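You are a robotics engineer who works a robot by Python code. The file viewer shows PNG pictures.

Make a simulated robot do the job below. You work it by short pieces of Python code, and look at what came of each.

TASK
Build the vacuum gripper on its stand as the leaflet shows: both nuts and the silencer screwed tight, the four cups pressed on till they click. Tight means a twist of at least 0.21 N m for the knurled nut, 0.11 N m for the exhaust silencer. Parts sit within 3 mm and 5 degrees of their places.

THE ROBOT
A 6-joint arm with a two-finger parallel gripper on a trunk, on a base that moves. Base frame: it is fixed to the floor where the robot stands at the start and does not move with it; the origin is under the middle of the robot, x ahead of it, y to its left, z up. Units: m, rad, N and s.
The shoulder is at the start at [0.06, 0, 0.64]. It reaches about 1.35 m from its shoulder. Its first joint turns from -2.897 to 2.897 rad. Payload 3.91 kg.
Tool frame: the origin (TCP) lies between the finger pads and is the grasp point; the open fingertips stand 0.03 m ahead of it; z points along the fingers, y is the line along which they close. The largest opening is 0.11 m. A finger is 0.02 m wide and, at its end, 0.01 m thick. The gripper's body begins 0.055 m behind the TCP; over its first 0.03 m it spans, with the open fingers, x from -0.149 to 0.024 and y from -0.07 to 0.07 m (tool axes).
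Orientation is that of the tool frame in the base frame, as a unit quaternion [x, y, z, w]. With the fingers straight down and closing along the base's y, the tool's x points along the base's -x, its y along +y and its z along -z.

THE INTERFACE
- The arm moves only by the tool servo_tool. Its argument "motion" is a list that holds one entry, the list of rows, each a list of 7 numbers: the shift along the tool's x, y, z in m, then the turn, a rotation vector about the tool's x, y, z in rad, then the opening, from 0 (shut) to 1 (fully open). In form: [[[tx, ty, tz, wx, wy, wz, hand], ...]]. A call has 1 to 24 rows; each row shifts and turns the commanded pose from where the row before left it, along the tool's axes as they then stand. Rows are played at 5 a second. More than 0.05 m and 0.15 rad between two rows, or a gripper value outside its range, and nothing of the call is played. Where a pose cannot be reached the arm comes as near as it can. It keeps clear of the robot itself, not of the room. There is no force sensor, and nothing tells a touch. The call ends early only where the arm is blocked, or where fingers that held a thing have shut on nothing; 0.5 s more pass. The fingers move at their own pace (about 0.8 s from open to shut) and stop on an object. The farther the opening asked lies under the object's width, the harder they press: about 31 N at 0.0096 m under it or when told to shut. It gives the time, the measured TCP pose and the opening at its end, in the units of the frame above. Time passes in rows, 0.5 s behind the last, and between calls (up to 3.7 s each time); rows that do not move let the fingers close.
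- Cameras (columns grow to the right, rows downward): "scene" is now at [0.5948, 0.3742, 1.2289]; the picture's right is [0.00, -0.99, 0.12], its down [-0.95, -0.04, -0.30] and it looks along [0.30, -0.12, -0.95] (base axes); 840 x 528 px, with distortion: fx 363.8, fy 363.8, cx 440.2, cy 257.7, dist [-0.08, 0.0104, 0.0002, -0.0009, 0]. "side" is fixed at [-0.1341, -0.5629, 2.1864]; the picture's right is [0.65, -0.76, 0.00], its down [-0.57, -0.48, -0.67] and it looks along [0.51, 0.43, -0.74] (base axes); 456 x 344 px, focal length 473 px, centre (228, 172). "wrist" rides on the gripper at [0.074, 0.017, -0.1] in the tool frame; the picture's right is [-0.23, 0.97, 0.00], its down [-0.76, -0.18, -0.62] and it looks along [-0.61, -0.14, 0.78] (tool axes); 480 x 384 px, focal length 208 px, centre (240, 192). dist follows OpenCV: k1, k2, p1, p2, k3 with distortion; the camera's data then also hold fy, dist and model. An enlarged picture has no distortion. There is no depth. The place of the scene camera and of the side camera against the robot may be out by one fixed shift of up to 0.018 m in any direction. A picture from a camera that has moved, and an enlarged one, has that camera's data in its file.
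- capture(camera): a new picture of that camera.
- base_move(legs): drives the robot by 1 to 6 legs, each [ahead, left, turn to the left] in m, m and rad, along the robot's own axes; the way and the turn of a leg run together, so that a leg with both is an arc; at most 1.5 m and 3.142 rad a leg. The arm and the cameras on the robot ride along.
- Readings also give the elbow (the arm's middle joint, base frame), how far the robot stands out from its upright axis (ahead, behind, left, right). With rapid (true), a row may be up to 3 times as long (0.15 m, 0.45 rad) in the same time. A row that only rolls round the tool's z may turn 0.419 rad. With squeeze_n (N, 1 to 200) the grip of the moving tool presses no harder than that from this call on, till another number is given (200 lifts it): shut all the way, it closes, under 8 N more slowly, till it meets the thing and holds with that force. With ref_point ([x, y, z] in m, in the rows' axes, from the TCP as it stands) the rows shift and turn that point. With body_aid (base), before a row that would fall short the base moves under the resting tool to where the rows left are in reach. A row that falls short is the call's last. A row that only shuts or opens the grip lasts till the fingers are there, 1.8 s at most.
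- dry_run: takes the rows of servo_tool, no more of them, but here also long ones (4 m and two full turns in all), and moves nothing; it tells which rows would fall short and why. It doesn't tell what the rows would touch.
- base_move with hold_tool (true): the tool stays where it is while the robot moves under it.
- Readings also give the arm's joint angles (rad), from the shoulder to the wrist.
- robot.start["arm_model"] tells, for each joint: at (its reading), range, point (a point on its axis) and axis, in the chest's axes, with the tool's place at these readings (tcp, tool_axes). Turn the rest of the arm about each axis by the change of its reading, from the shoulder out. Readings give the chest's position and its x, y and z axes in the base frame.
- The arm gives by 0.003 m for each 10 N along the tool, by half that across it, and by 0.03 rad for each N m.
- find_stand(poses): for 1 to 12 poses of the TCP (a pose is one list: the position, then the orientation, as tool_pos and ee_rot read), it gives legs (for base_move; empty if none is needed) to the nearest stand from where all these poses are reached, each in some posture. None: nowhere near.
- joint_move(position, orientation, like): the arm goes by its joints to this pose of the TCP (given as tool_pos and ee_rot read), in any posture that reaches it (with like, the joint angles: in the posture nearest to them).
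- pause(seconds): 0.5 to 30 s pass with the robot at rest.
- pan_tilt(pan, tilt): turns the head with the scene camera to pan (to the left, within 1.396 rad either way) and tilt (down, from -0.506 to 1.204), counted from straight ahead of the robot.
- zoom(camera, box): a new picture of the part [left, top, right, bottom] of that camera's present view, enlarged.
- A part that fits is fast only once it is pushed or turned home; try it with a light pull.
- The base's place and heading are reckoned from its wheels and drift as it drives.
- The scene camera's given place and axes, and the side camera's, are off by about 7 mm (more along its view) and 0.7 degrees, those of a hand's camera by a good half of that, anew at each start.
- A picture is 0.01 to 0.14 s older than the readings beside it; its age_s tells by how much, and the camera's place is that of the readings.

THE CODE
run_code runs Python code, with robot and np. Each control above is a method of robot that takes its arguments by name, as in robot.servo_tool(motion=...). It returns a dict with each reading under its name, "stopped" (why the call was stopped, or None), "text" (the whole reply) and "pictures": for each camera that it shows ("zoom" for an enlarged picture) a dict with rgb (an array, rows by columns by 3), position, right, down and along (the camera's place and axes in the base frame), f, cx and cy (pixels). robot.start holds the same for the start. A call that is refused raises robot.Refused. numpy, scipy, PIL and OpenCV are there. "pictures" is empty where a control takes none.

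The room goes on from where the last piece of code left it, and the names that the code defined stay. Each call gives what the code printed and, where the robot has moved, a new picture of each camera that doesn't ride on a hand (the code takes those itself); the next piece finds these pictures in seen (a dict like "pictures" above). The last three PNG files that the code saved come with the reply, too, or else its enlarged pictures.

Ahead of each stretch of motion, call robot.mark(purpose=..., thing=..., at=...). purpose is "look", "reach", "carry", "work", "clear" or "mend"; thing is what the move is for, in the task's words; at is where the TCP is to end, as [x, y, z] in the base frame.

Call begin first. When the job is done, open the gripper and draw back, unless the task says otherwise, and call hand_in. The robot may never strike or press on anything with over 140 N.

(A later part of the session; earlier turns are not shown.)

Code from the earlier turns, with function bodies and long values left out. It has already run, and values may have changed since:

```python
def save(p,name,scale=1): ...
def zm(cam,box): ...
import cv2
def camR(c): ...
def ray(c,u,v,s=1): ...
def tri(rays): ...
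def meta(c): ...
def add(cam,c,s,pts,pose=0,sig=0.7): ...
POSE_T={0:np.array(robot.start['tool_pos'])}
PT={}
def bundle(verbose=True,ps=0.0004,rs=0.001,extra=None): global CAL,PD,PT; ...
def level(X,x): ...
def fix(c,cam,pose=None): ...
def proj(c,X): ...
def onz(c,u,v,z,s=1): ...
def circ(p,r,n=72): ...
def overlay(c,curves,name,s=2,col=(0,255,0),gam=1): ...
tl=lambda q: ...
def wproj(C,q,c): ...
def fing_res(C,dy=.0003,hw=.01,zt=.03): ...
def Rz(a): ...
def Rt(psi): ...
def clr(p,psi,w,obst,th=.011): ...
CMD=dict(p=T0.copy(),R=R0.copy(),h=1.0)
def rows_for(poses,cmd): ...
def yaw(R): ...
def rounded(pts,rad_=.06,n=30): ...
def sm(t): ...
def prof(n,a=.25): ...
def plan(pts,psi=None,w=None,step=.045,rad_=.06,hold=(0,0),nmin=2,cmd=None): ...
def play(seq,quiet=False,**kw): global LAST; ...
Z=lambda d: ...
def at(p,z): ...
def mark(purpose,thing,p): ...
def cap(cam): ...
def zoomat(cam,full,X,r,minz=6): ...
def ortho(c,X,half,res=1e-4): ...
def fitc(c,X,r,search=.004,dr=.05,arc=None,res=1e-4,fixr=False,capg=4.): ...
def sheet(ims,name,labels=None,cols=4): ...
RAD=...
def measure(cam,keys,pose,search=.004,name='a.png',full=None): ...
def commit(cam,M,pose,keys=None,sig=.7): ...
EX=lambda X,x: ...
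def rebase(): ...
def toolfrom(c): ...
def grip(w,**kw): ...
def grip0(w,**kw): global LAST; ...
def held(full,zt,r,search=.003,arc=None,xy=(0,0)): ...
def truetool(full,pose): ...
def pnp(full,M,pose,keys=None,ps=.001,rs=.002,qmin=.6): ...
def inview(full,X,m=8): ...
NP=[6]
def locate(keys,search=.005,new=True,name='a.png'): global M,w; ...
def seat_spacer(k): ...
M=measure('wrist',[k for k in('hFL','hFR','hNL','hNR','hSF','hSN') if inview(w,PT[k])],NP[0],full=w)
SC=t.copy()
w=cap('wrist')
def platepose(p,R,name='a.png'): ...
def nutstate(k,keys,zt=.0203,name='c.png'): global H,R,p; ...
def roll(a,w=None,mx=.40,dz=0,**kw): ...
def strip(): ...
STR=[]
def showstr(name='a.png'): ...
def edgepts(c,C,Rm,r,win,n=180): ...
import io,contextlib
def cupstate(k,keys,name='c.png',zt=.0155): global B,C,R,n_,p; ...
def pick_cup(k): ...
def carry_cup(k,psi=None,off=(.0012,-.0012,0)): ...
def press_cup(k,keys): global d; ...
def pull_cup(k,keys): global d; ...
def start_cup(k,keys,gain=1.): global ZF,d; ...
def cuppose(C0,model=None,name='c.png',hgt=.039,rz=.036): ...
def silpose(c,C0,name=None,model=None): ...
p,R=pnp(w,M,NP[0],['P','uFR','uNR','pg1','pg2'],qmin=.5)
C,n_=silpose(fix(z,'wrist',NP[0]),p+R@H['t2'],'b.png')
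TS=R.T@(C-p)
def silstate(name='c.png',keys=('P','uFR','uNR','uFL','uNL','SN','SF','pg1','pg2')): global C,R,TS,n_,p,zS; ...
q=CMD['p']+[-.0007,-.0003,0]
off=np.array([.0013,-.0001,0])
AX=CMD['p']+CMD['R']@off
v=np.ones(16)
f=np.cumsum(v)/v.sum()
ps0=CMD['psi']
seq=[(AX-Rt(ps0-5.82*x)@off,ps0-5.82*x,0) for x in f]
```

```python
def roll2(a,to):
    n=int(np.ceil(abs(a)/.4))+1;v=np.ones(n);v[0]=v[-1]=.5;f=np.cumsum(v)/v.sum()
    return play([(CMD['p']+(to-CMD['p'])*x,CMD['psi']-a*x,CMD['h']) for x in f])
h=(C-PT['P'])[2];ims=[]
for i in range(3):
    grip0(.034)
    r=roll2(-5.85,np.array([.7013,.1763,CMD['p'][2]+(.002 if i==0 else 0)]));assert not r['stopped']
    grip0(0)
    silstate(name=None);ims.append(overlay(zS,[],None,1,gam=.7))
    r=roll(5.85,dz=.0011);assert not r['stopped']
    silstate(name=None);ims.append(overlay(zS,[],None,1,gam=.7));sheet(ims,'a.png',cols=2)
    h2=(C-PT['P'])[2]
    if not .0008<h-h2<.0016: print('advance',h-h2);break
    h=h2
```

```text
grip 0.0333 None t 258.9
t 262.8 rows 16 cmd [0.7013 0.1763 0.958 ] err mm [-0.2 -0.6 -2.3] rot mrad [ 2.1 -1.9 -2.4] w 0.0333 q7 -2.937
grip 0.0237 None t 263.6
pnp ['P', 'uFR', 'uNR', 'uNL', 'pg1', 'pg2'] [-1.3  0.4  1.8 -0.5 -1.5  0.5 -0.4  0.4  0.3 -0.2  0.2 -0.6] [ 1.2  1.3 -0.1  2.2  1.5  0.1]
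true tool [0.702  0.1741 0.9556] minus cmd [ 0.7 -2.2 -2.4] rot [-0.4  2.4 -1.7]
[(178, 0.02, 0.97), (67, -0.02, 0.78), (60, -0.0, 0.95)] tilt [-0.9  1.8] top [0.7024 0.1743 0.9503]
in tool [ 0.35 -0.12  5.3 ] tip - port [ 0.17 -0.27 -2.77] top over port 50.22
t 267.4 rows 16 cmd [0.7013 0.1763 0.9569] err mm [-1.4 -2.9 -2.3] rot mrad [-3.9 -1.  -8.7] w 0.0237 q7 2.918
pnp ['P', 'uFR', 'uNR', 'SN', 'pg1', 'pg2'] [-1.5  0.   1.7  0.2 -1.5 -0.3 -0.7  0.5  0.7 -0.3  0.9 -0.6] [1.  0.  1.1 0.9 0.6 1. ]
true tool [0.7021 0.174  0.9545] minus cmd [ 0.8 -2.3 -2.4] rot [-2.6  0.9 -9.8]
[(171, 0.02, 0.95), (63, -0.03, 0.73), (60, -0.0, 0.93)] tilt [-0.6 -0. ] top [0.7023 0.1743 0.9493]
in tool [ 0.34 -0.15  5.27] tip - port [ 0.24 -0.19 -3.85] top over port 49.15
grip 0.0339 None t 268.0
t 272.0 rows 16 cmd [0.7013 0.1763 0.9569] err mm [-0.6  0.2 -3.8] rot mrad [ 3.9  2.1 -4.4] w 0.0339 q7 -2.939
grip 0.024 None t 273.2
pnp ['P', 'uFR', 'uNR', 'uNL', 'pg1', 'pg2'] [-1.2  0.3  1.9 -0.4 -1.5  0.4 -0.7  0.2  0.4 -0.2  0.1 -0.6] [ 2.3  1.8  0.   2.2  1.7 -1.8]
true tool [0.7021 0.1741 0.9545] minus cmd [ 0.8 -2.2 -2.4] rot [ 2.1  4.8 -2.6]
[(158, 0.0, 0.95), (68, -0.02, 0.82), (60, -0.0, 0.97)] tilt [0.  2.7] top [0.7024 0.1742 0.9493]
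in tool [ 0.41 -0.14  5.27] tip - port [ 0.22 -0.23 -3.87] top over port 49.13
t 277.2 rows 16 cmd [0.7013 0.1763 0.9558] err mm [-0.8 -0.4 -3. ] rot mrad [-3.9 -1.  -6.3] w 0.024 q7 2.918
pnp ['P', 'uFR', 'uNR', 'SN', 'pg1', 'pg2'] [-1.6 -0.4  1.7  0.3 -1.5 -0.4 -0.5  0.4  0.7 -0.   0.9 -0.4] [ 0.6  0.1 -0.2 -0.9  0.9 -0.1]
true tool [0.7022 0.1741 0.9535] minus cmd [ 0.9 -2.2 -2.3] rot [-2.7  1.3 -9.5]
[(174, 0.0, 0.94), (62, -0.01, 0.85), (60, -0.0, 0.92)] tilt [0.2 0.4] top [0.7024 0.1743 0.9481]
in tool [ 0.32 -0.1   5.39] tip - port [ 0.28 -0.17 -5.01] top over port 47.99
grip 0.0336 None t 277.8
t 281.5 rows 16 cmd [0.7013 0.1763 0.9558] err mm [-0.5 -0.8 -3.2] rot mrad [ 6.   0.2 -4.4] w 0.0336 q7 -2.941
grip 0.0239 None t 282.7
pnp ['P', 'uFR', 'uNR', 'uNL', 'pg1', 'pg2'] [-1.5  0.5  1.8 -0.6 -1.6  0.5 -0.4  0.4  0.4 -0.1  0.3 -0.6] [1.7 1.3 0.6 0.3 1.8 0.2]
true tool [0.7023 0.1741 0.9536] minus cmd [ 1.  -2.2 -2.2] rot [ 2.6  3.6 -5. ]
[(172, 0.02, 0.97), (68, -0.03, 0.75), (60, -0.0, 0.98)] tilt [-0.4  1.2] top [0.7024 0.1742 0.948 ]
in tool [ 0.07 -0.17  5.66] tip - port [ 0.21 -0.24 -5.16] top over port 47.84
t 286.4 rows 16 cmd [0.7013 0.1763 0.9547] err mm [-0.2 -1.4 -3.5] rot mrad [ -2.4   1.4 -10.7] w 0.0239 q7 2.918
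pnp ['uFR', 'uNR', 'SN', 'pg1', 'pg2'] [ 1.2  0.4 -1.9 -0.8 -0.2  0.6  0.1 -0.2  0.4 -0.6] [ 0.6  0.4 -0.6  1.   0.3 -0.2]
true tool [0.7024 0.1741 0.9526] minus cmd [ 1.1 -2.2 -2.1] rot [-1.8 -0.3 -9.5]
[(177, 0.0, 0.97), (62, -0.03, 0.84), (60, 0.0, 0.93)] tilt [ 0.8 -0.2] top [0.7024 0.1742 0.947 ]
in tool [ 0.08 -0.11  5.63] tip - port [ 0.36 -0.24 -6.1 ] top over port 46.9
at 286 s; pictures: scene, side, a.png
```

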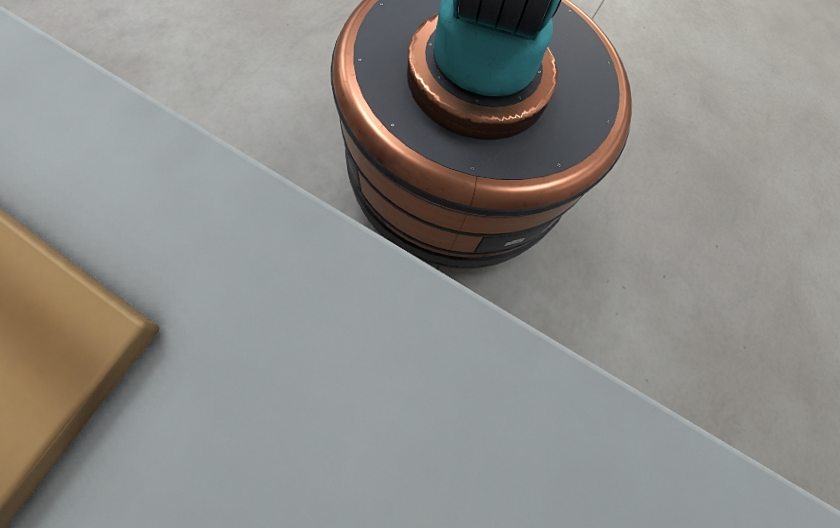

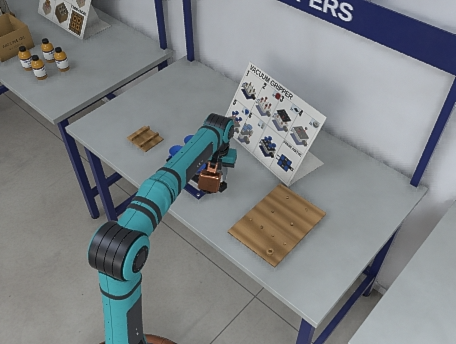

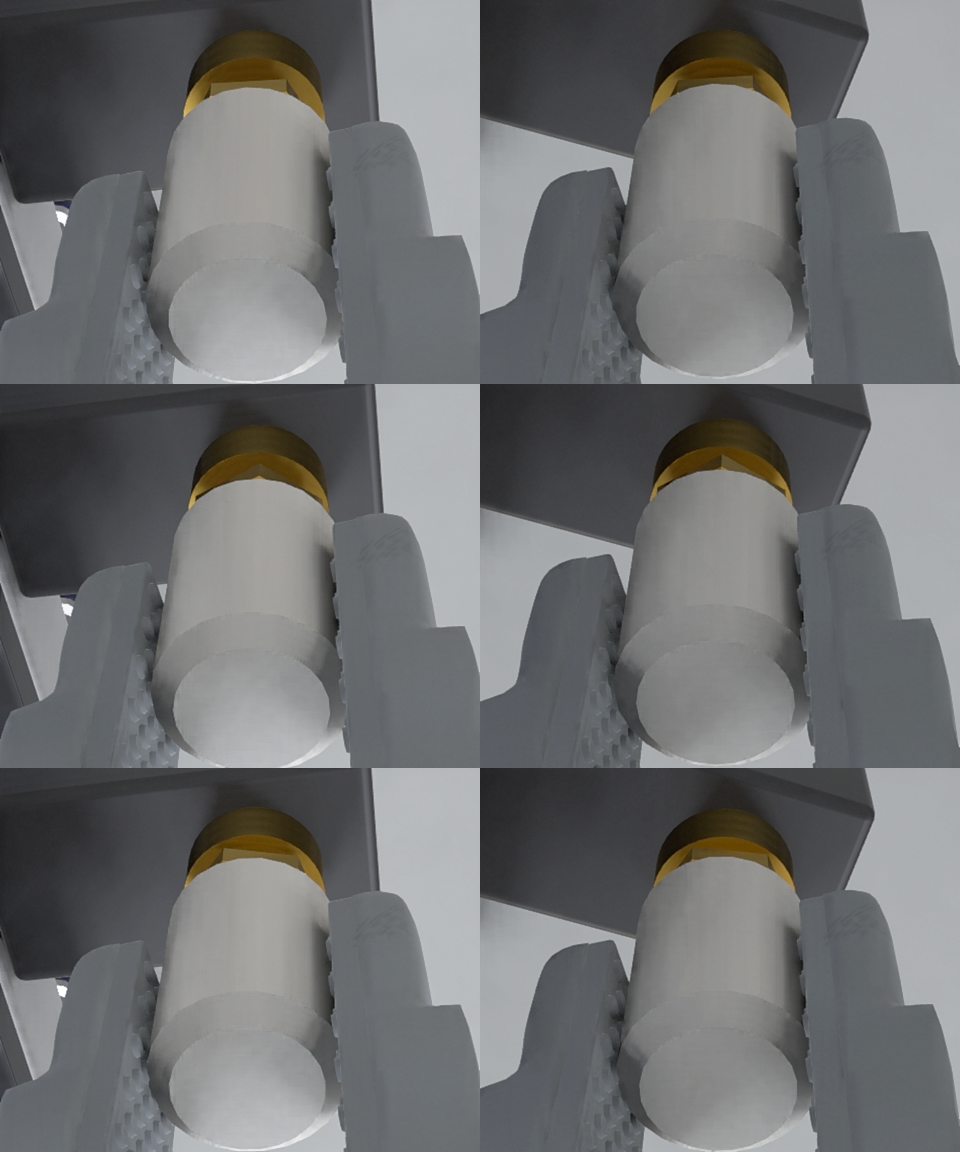

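```python
def hexstrip():
    c=fix(zS,'wrist',NP[0]);a=np.radians(np.arange(-45,75,.125));rr=np.arange(.0135,.0075,-.00006)
    A,RR=np.meshgrid(a,rr);q=np.stack([RR*np.cos(A),RR*np.sin(A),0*A+.046],-1)
    uv=proj(c,C+q@R.T)-.5
    im=cv2.remap(np.asarray(c['rgb']).astype(np.uint8),uv[...,0].astype(np.float32),uv[...,1].astype(np.float32),cv2.INTER_CUBIC)
    return (255*(im/255.)**.6).astype(np.uint8)
grip0(.034)
r=roll(-5.85)
grip0(0)
STR.clear();silstate(name=None);STR.append(hexstrip())
r=play([(CMD['p']-Z(.0002*a),CMD['psi']-a,0) for a in np.cumsum([.2,.38,.38,.38,.35,.25,.15])])
silstate();STR.append(hexstrip());showstr()
```

```text
grip 0.0337 None t 287.0
t 290.7 rows 16 cmd [0.7013 0.1763 0.9547] err mm [ 0.4  0.  -3.6] rot mrad [ 4.   0.1 -4.4] w 0.0337 q7 -2.941
grip 0.0237 None t 291.9
pnp ['P', 'uFR', 'uNR', 'uNL', 'pg1', 'pg2'] [-1.6  0.2  1.9 -0.4 -1.6  0.5 -0.3  0.3  0.4 -0.1  0.4 -0.5] [ 0.6  0.6 -0.6 -0.5  1.6  0.3]
true tool [0.7021 0.1741 0.9518] minus cmd [ 0.8 -2.2 -2.9] rot [ 2.6  3.9 -4.4]
[(173, 0.0, 0.95), (67, -0.02, 0.84), (60, -0.01, 0.98)] tilt [-0.8  1.6] top [0.7023 0.1743 0.9467]
in tool [ 0.24 -0.17  5.11] tip - port [ 0.17 -0.26 -6.41] top over port 46.59
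t 293.8 rows 7 cmd [0.7013 0.1763 0.9543] err mm [ 1.  -0.7 -4.8] rot mrad [ 2.8 -0.6 -1.1] w 0.024 q7 -0.85
pnp ['P'] [-0.1  0.1] [ 1.  -0.2  0.3 -0.  -0.2  0. ]
true tool [0.7021 0.175  0.9508] minus cmd [ 0.8 -1.3 -3.5] rot [ 1.6 -1.2 -0.6]
[(180, 0.0, 0.92), (69, -0.02, 0.84), (60, -0.0, 0.97)] tilt [ 0.9 -2.2] top [0.7019 0.1744 0.946 ]
in tool [ 0.69 -0.12  4.8 ] tip - port [-0.05 -0.06 -7.12] top over port 45.88
at 294 s; pictures: scene, side, c.png, a.png
```

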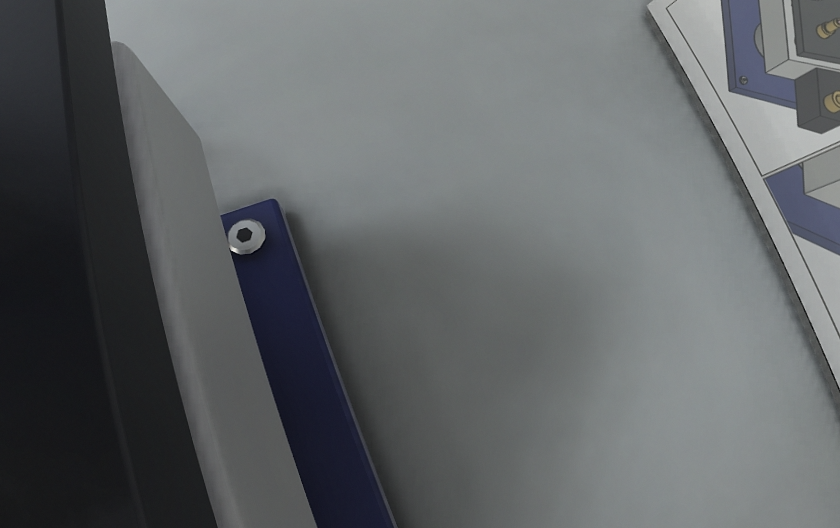

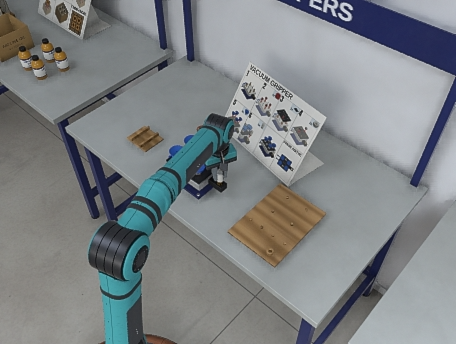

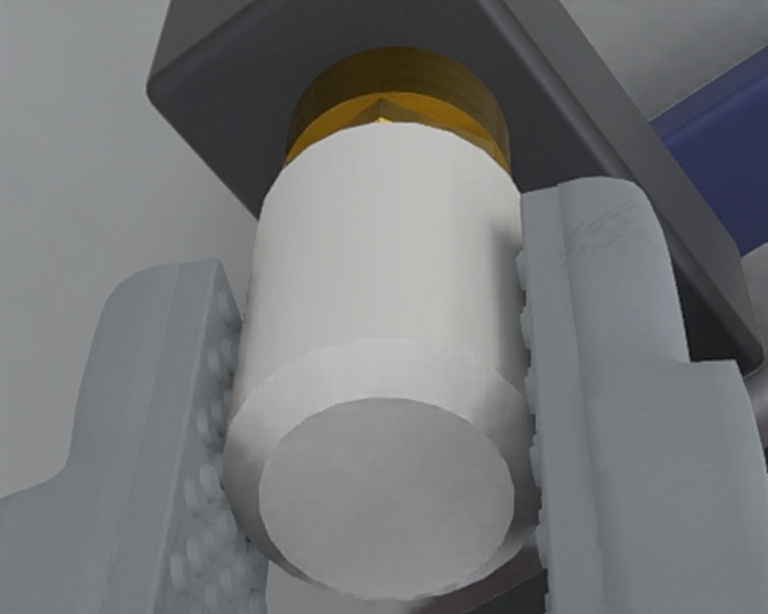

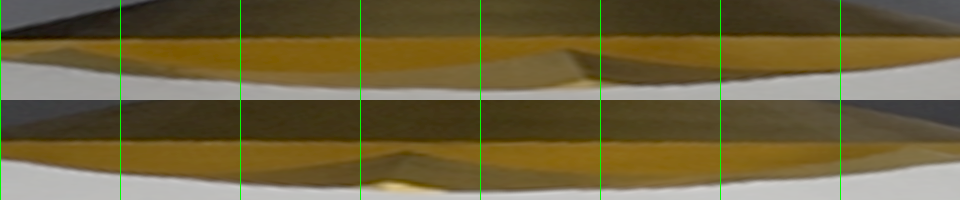

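```python
r=play([(CMD['p'],CMD['psi']-a,0) for a in (.1,.25,.4,.48)])
silstate();STR.append(hexstrip());showstr()
```

```text
t 295.1 rows 4 cmd [0.7013 0.1763 0.9543] err mm [ 0.9 -1.3 -4. ] rot mrad [-1.9 -0.6  2.9] w 0.024 q7 -0.374
pnp ['P', 'uNR', 'pg1'] [ 0.1 -1.2 -0.2  0.6 -0.1  0.3] [ 1.5 -1.2 -0.9  0.6  0.6  0.1]
true tool [0.7017 0.1745 0.9516] minus cmd [ 0.4 -1.8 -2.7] rot [-1.   1.6  3.6]
[(178, 0.0, 0.96), (68, -0.02, 0.84), (60, -0.0, 1.0)] tilt [-0.3  1.1] top [0.7018 0.1743 0.9465]
in tool [-0.02 -0.2   5.02] tip - port [-0.3  -0.14 -6.58] top over port 46.42
at 295 s; pictures: scene, side, c.png, a.png
```

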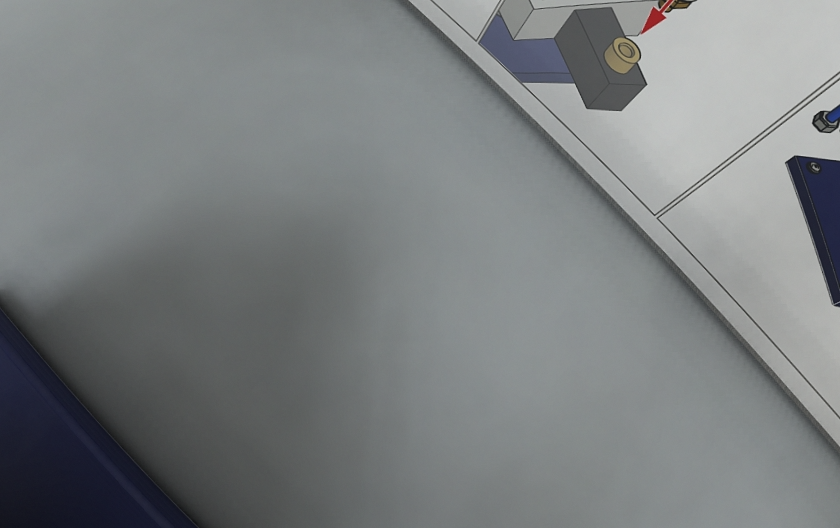

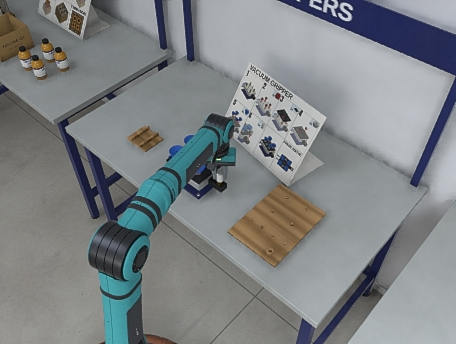

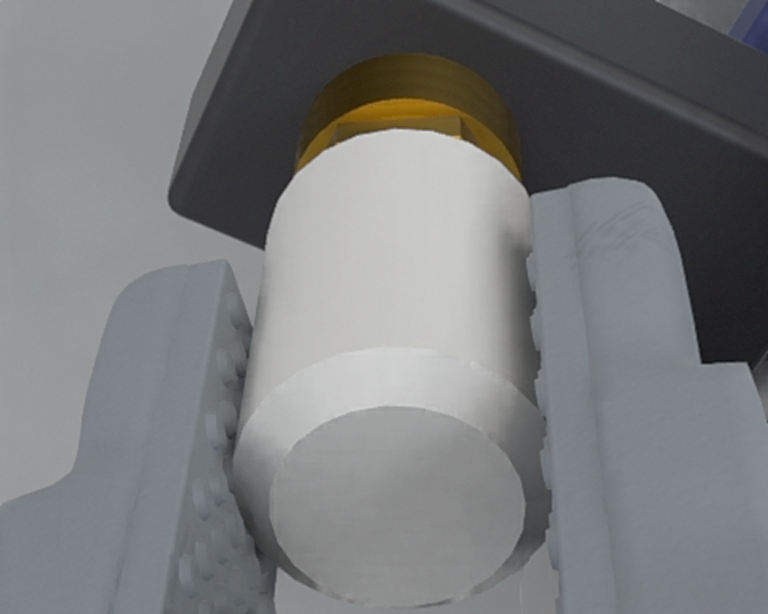

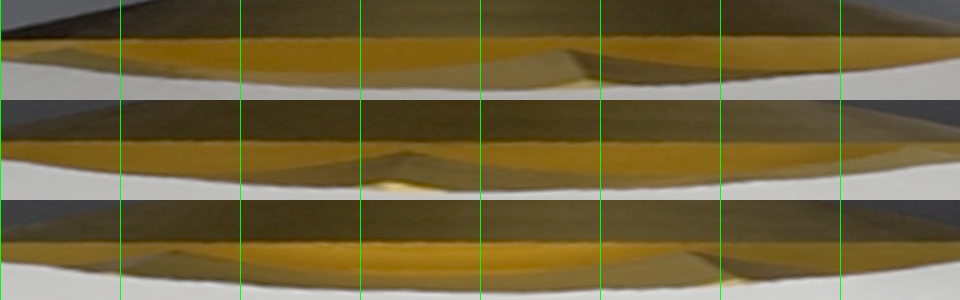

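```python
mark('clear','exhaust silencer',[.60,.15,1.12])
w_before=w;zb1=zoomat('wrist',w,PT['uNR'],.05)
grip0(.04)
silstate();STR.append(hexstrip());showstr()
print(LAST['joint angles'])
```

```text
grip 0.04 None t 295.6
pnp ['P', 'uNR', 'pg1'] [ 0.6 -1.  -0.2  0.4 -0.4  0.4] [-0.9 -0.1  0.  -1.1  0.7  0.8]
true tool [0.7011 0.1756 0.9512] minus cmd [-0.2 -0.7 -3.1] rot [-1.5  0.2 -7.3]
[(164, 0.0, 0.95), (70, -0.02, 0.96), (60, 0.0, 1.0)] tilt [ 0.3 -0.5] top [0.7018 0.1743 0.9466]
in tool [ 0.24 -1.45  4.6 ] tip - port [-0.26 -0.18 -6.5 ] top over port 46.5
[-0.269, 0.119, 0.0, 1.655, -0.002, 1.367, -0.361]
at 296 s; pictures: scene, side, c.png, a.png
```

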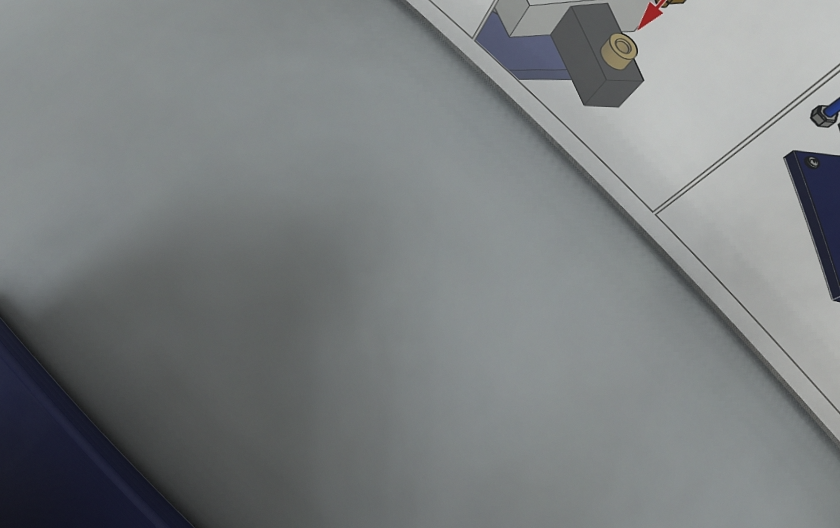

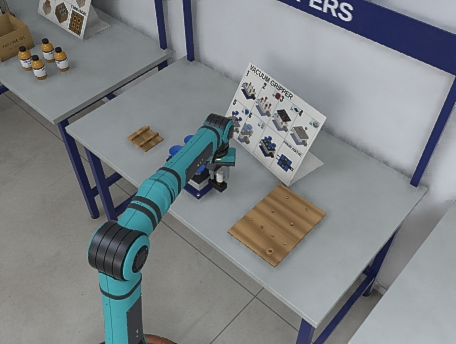

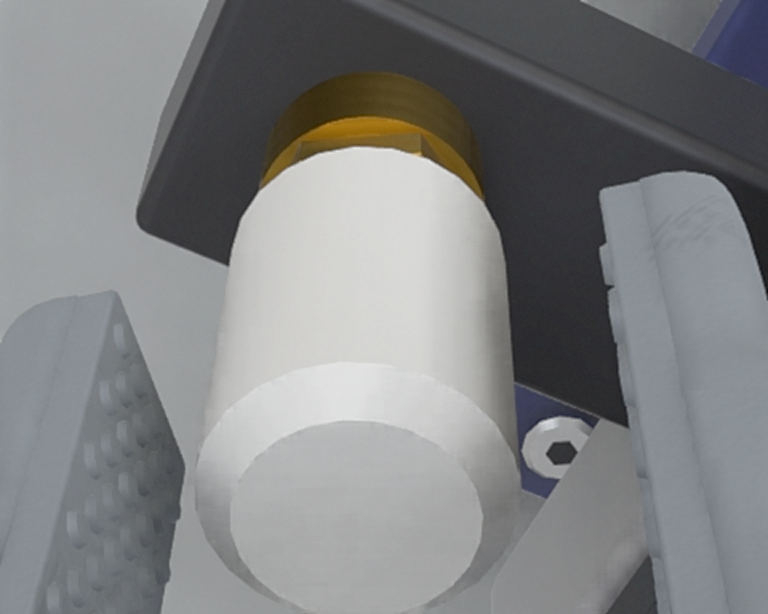

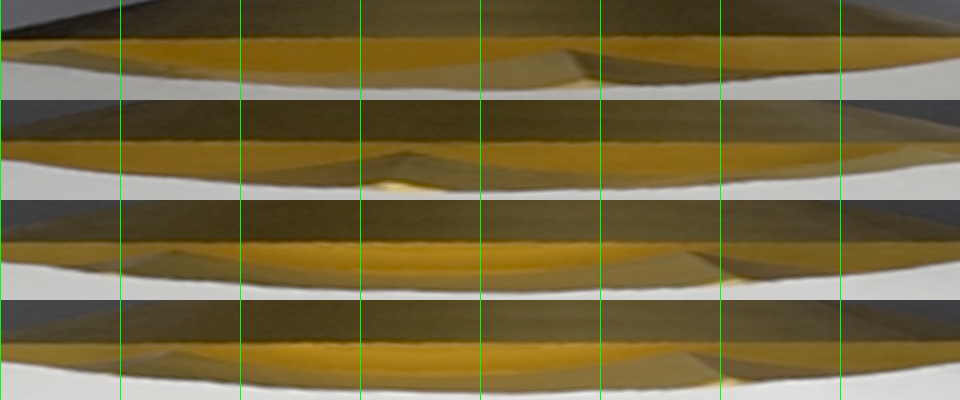

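```python
E_=np.array([.52,.26,1.16])
mark('clear','vacuum gripper',E_)
r=play(plan([at(CMD['p'],1.09),E_],psi=0.,w=.11,rad_=.06,hold=(.08,0)))
NP[0]+=1;POSE_T[NP[0]]=np.array(LAST['tool_pos'])
w=cap('wrist')
z=zoomat('wrist',w,SC+[0,-.02,0],.12);overlay(z,[],'a.png',2.5,gam=.8)
s2=zm('side',[158,130,238,200]);overlay(s2,[],'b.png',2.5,gam=.8)
sc_=cap('scene');z=zoomat('scene',sc_,SC+[0,-.02,.01],.11);overlay(z,[],'c.png',1.5,gam=.8);
```

```text
t 298.4 rows 11 cmd [0.52 0.26 1.16] err mm [ 1.2  0.1 -3.4] rot mrad [ 0. -2. -4.] w 0.1079 q7 0.518
at 298 s; pictures: scene, side, a.png, b.png, c.png
```

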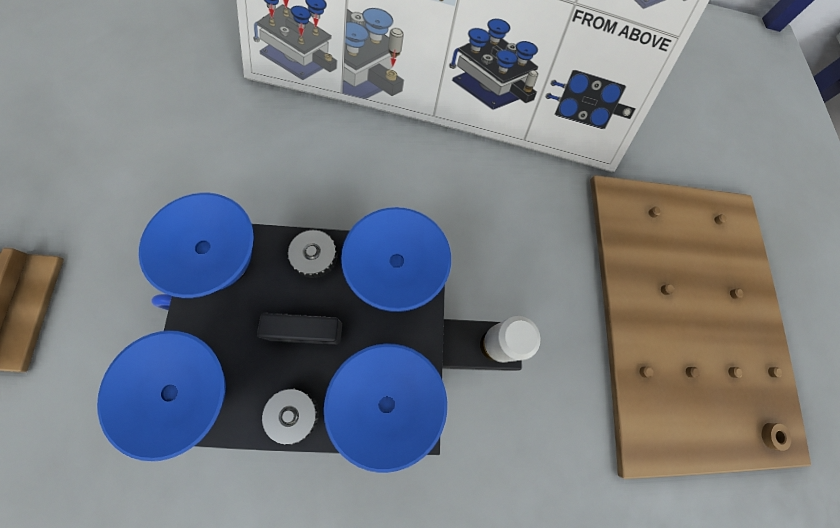

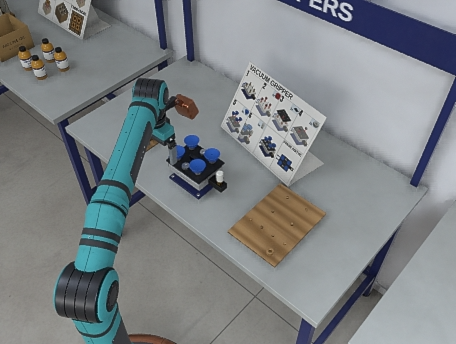

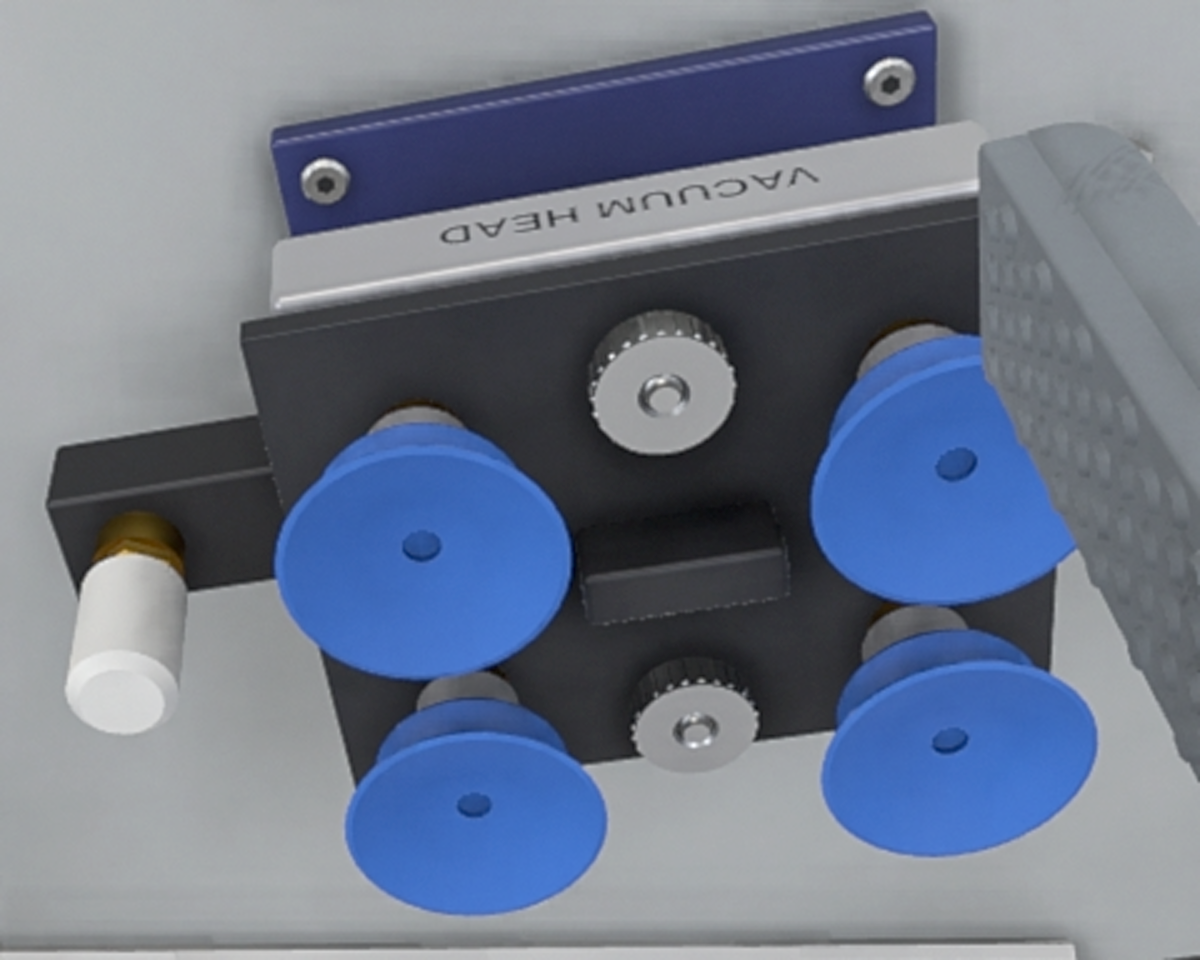

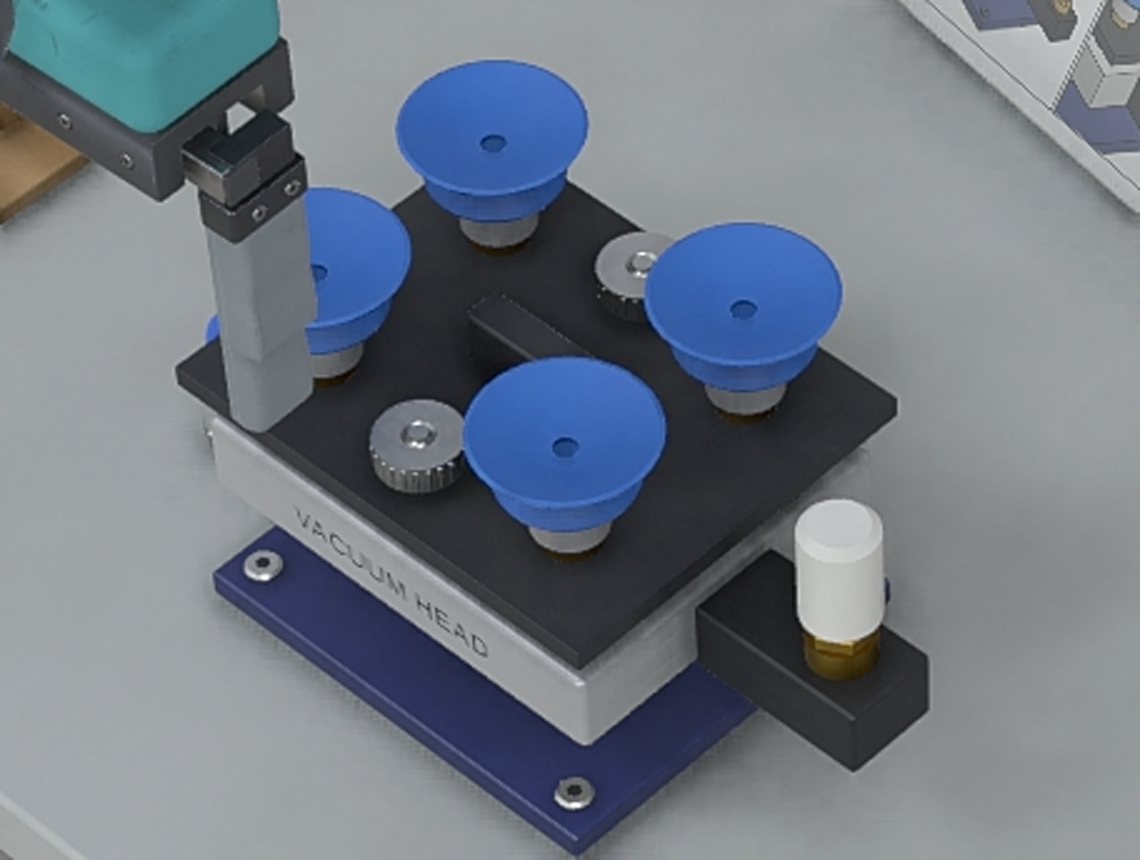

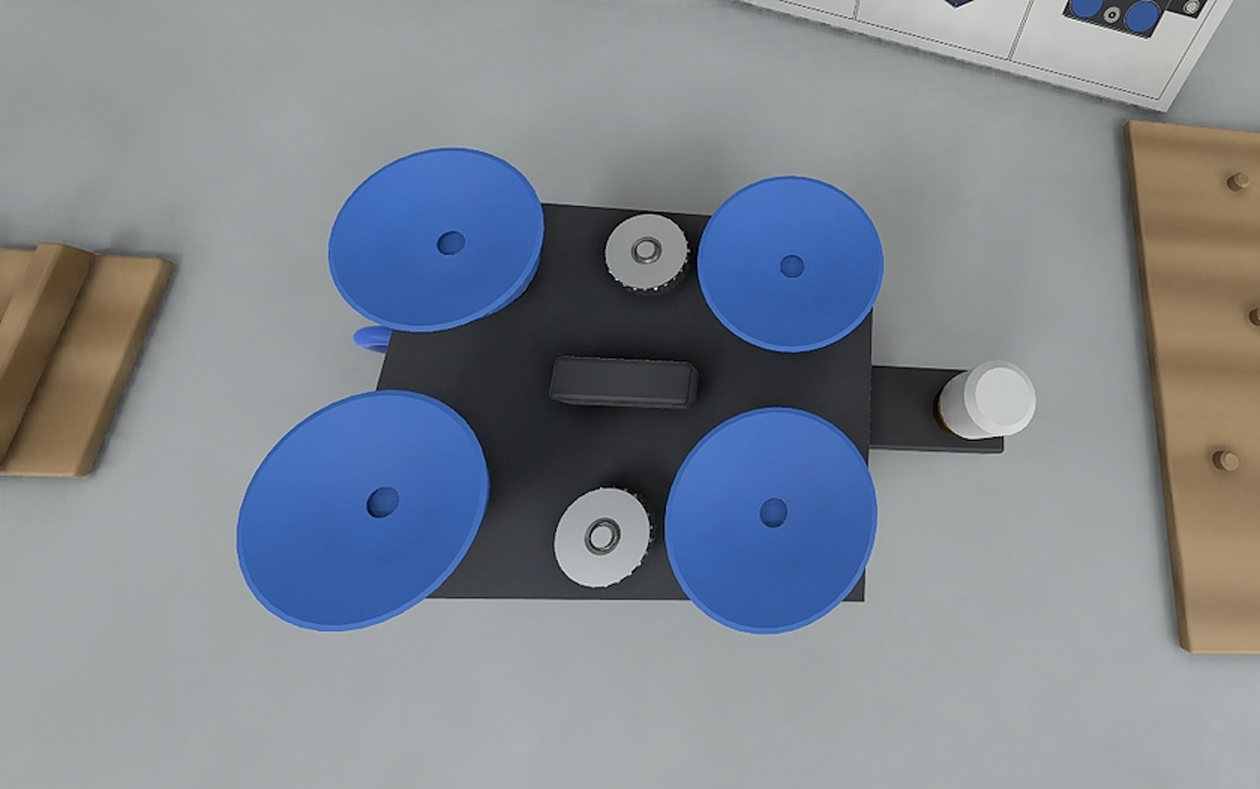

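```python
PT['uS']=PT['P']+Z(.0465);RAD['uS']=.0094
ks=['uFL','uFR','uNL','uNR','uS','SN','SF']
with contextlib.redirect_stdout(io.StringIO()):
    Mw=measure('wrist',ks,NP[0],full=w,search=.0025,name='a.png');Ms=measure('scene',ks,NP[0],full=sc_,search=.0025,name='b.png')
X={}
for k in ks:
    X[k],gap=tri([ray(fix(Mw[k]['z'],'wrist'),*Mw[k]['uv']),ray(fix(Ms[k]['z'],'scene'),*Ms[k]['uv'])]);print(k,gap,round(Mw[k]['q'],2),round(Ms[k]['q'],2))
o_=(X['SN']+X['SF']-PT['SN']-PT['SF'])/2
for k,b_ in zip(ks,['FL','FR','NL','NR','P','SN','SF']): print(k,((X[k]-o_-PT[b_])*1000).round(2))
```

```text
uFL [0.7, 0.7] 0.9 1.0
uFR [0.5, 0.5] 0.9 1.0
uNL [0.6, 0.6] 1.0 1.0
uNR [0.4, 0.4] 0.95 1.0
uS [0.1, 0.1] 0.78 0.94
SN [0.5, 0.5] 0.9 0.89
SF [0.6, 0.6] 0.85 0.86
uFL [ 0.16 -0.34 20.34]
uFR [-0.51  0.02 21.66]
uNL [ 0.36 -0.08 20.25]
uNR [ 0.29 -0.06 20.97]
uS [-0.16  1.23 46.82]
SN [ 0.44  0.   -0.21]
SF [-0.44 -0.    0.21]
at 298 s; pictures: a.png, b.png
```

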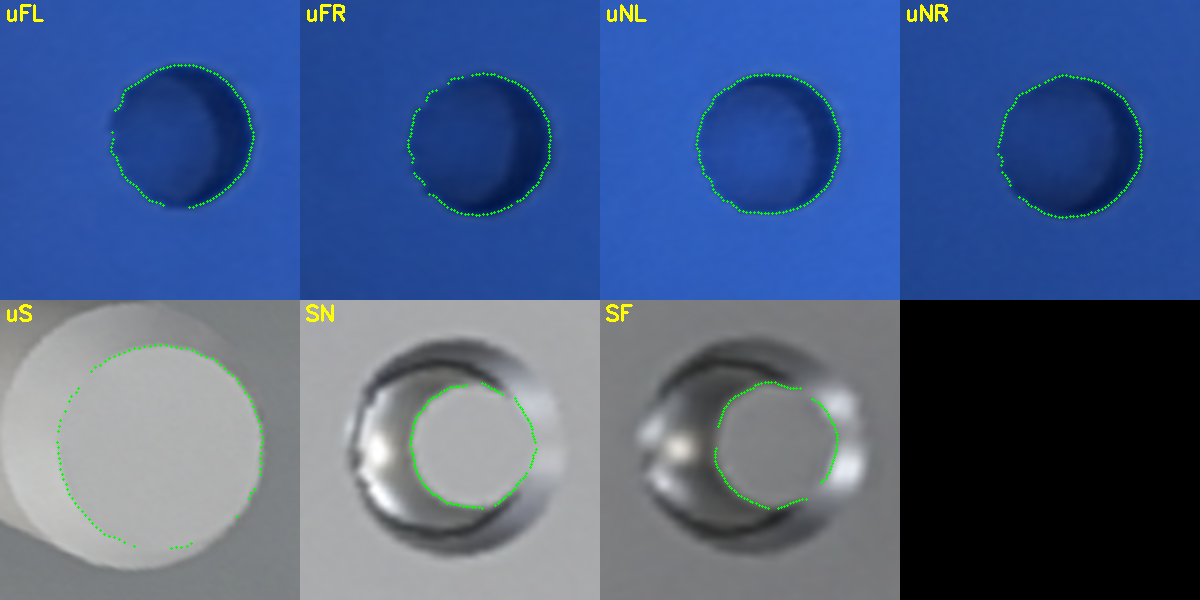

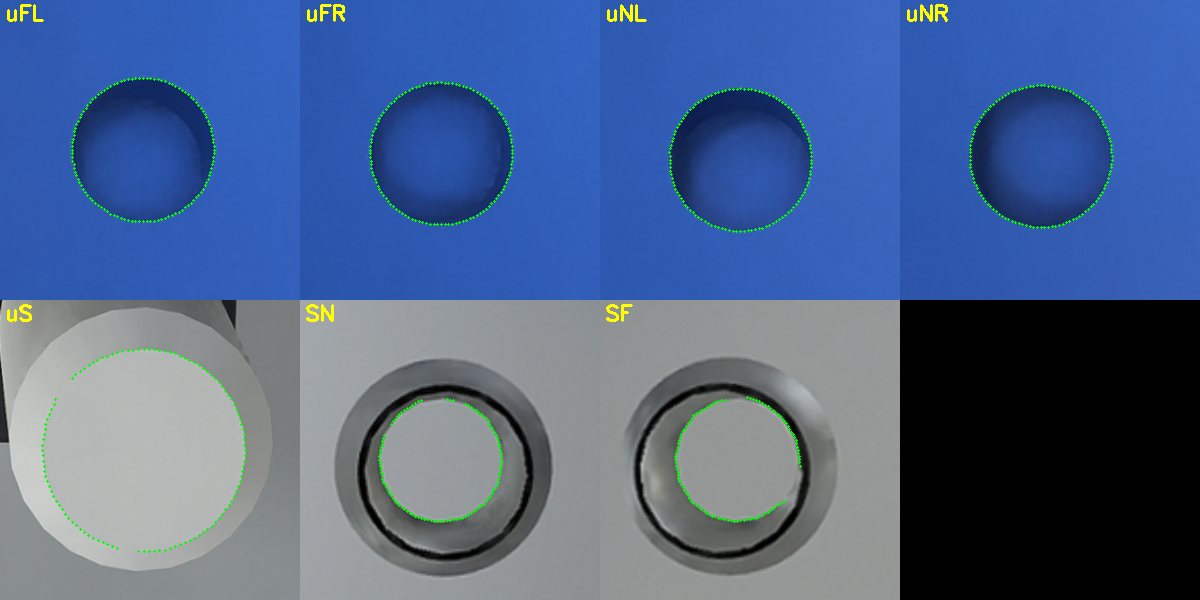

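Request:
hand_in()

```text
Handed in.
```

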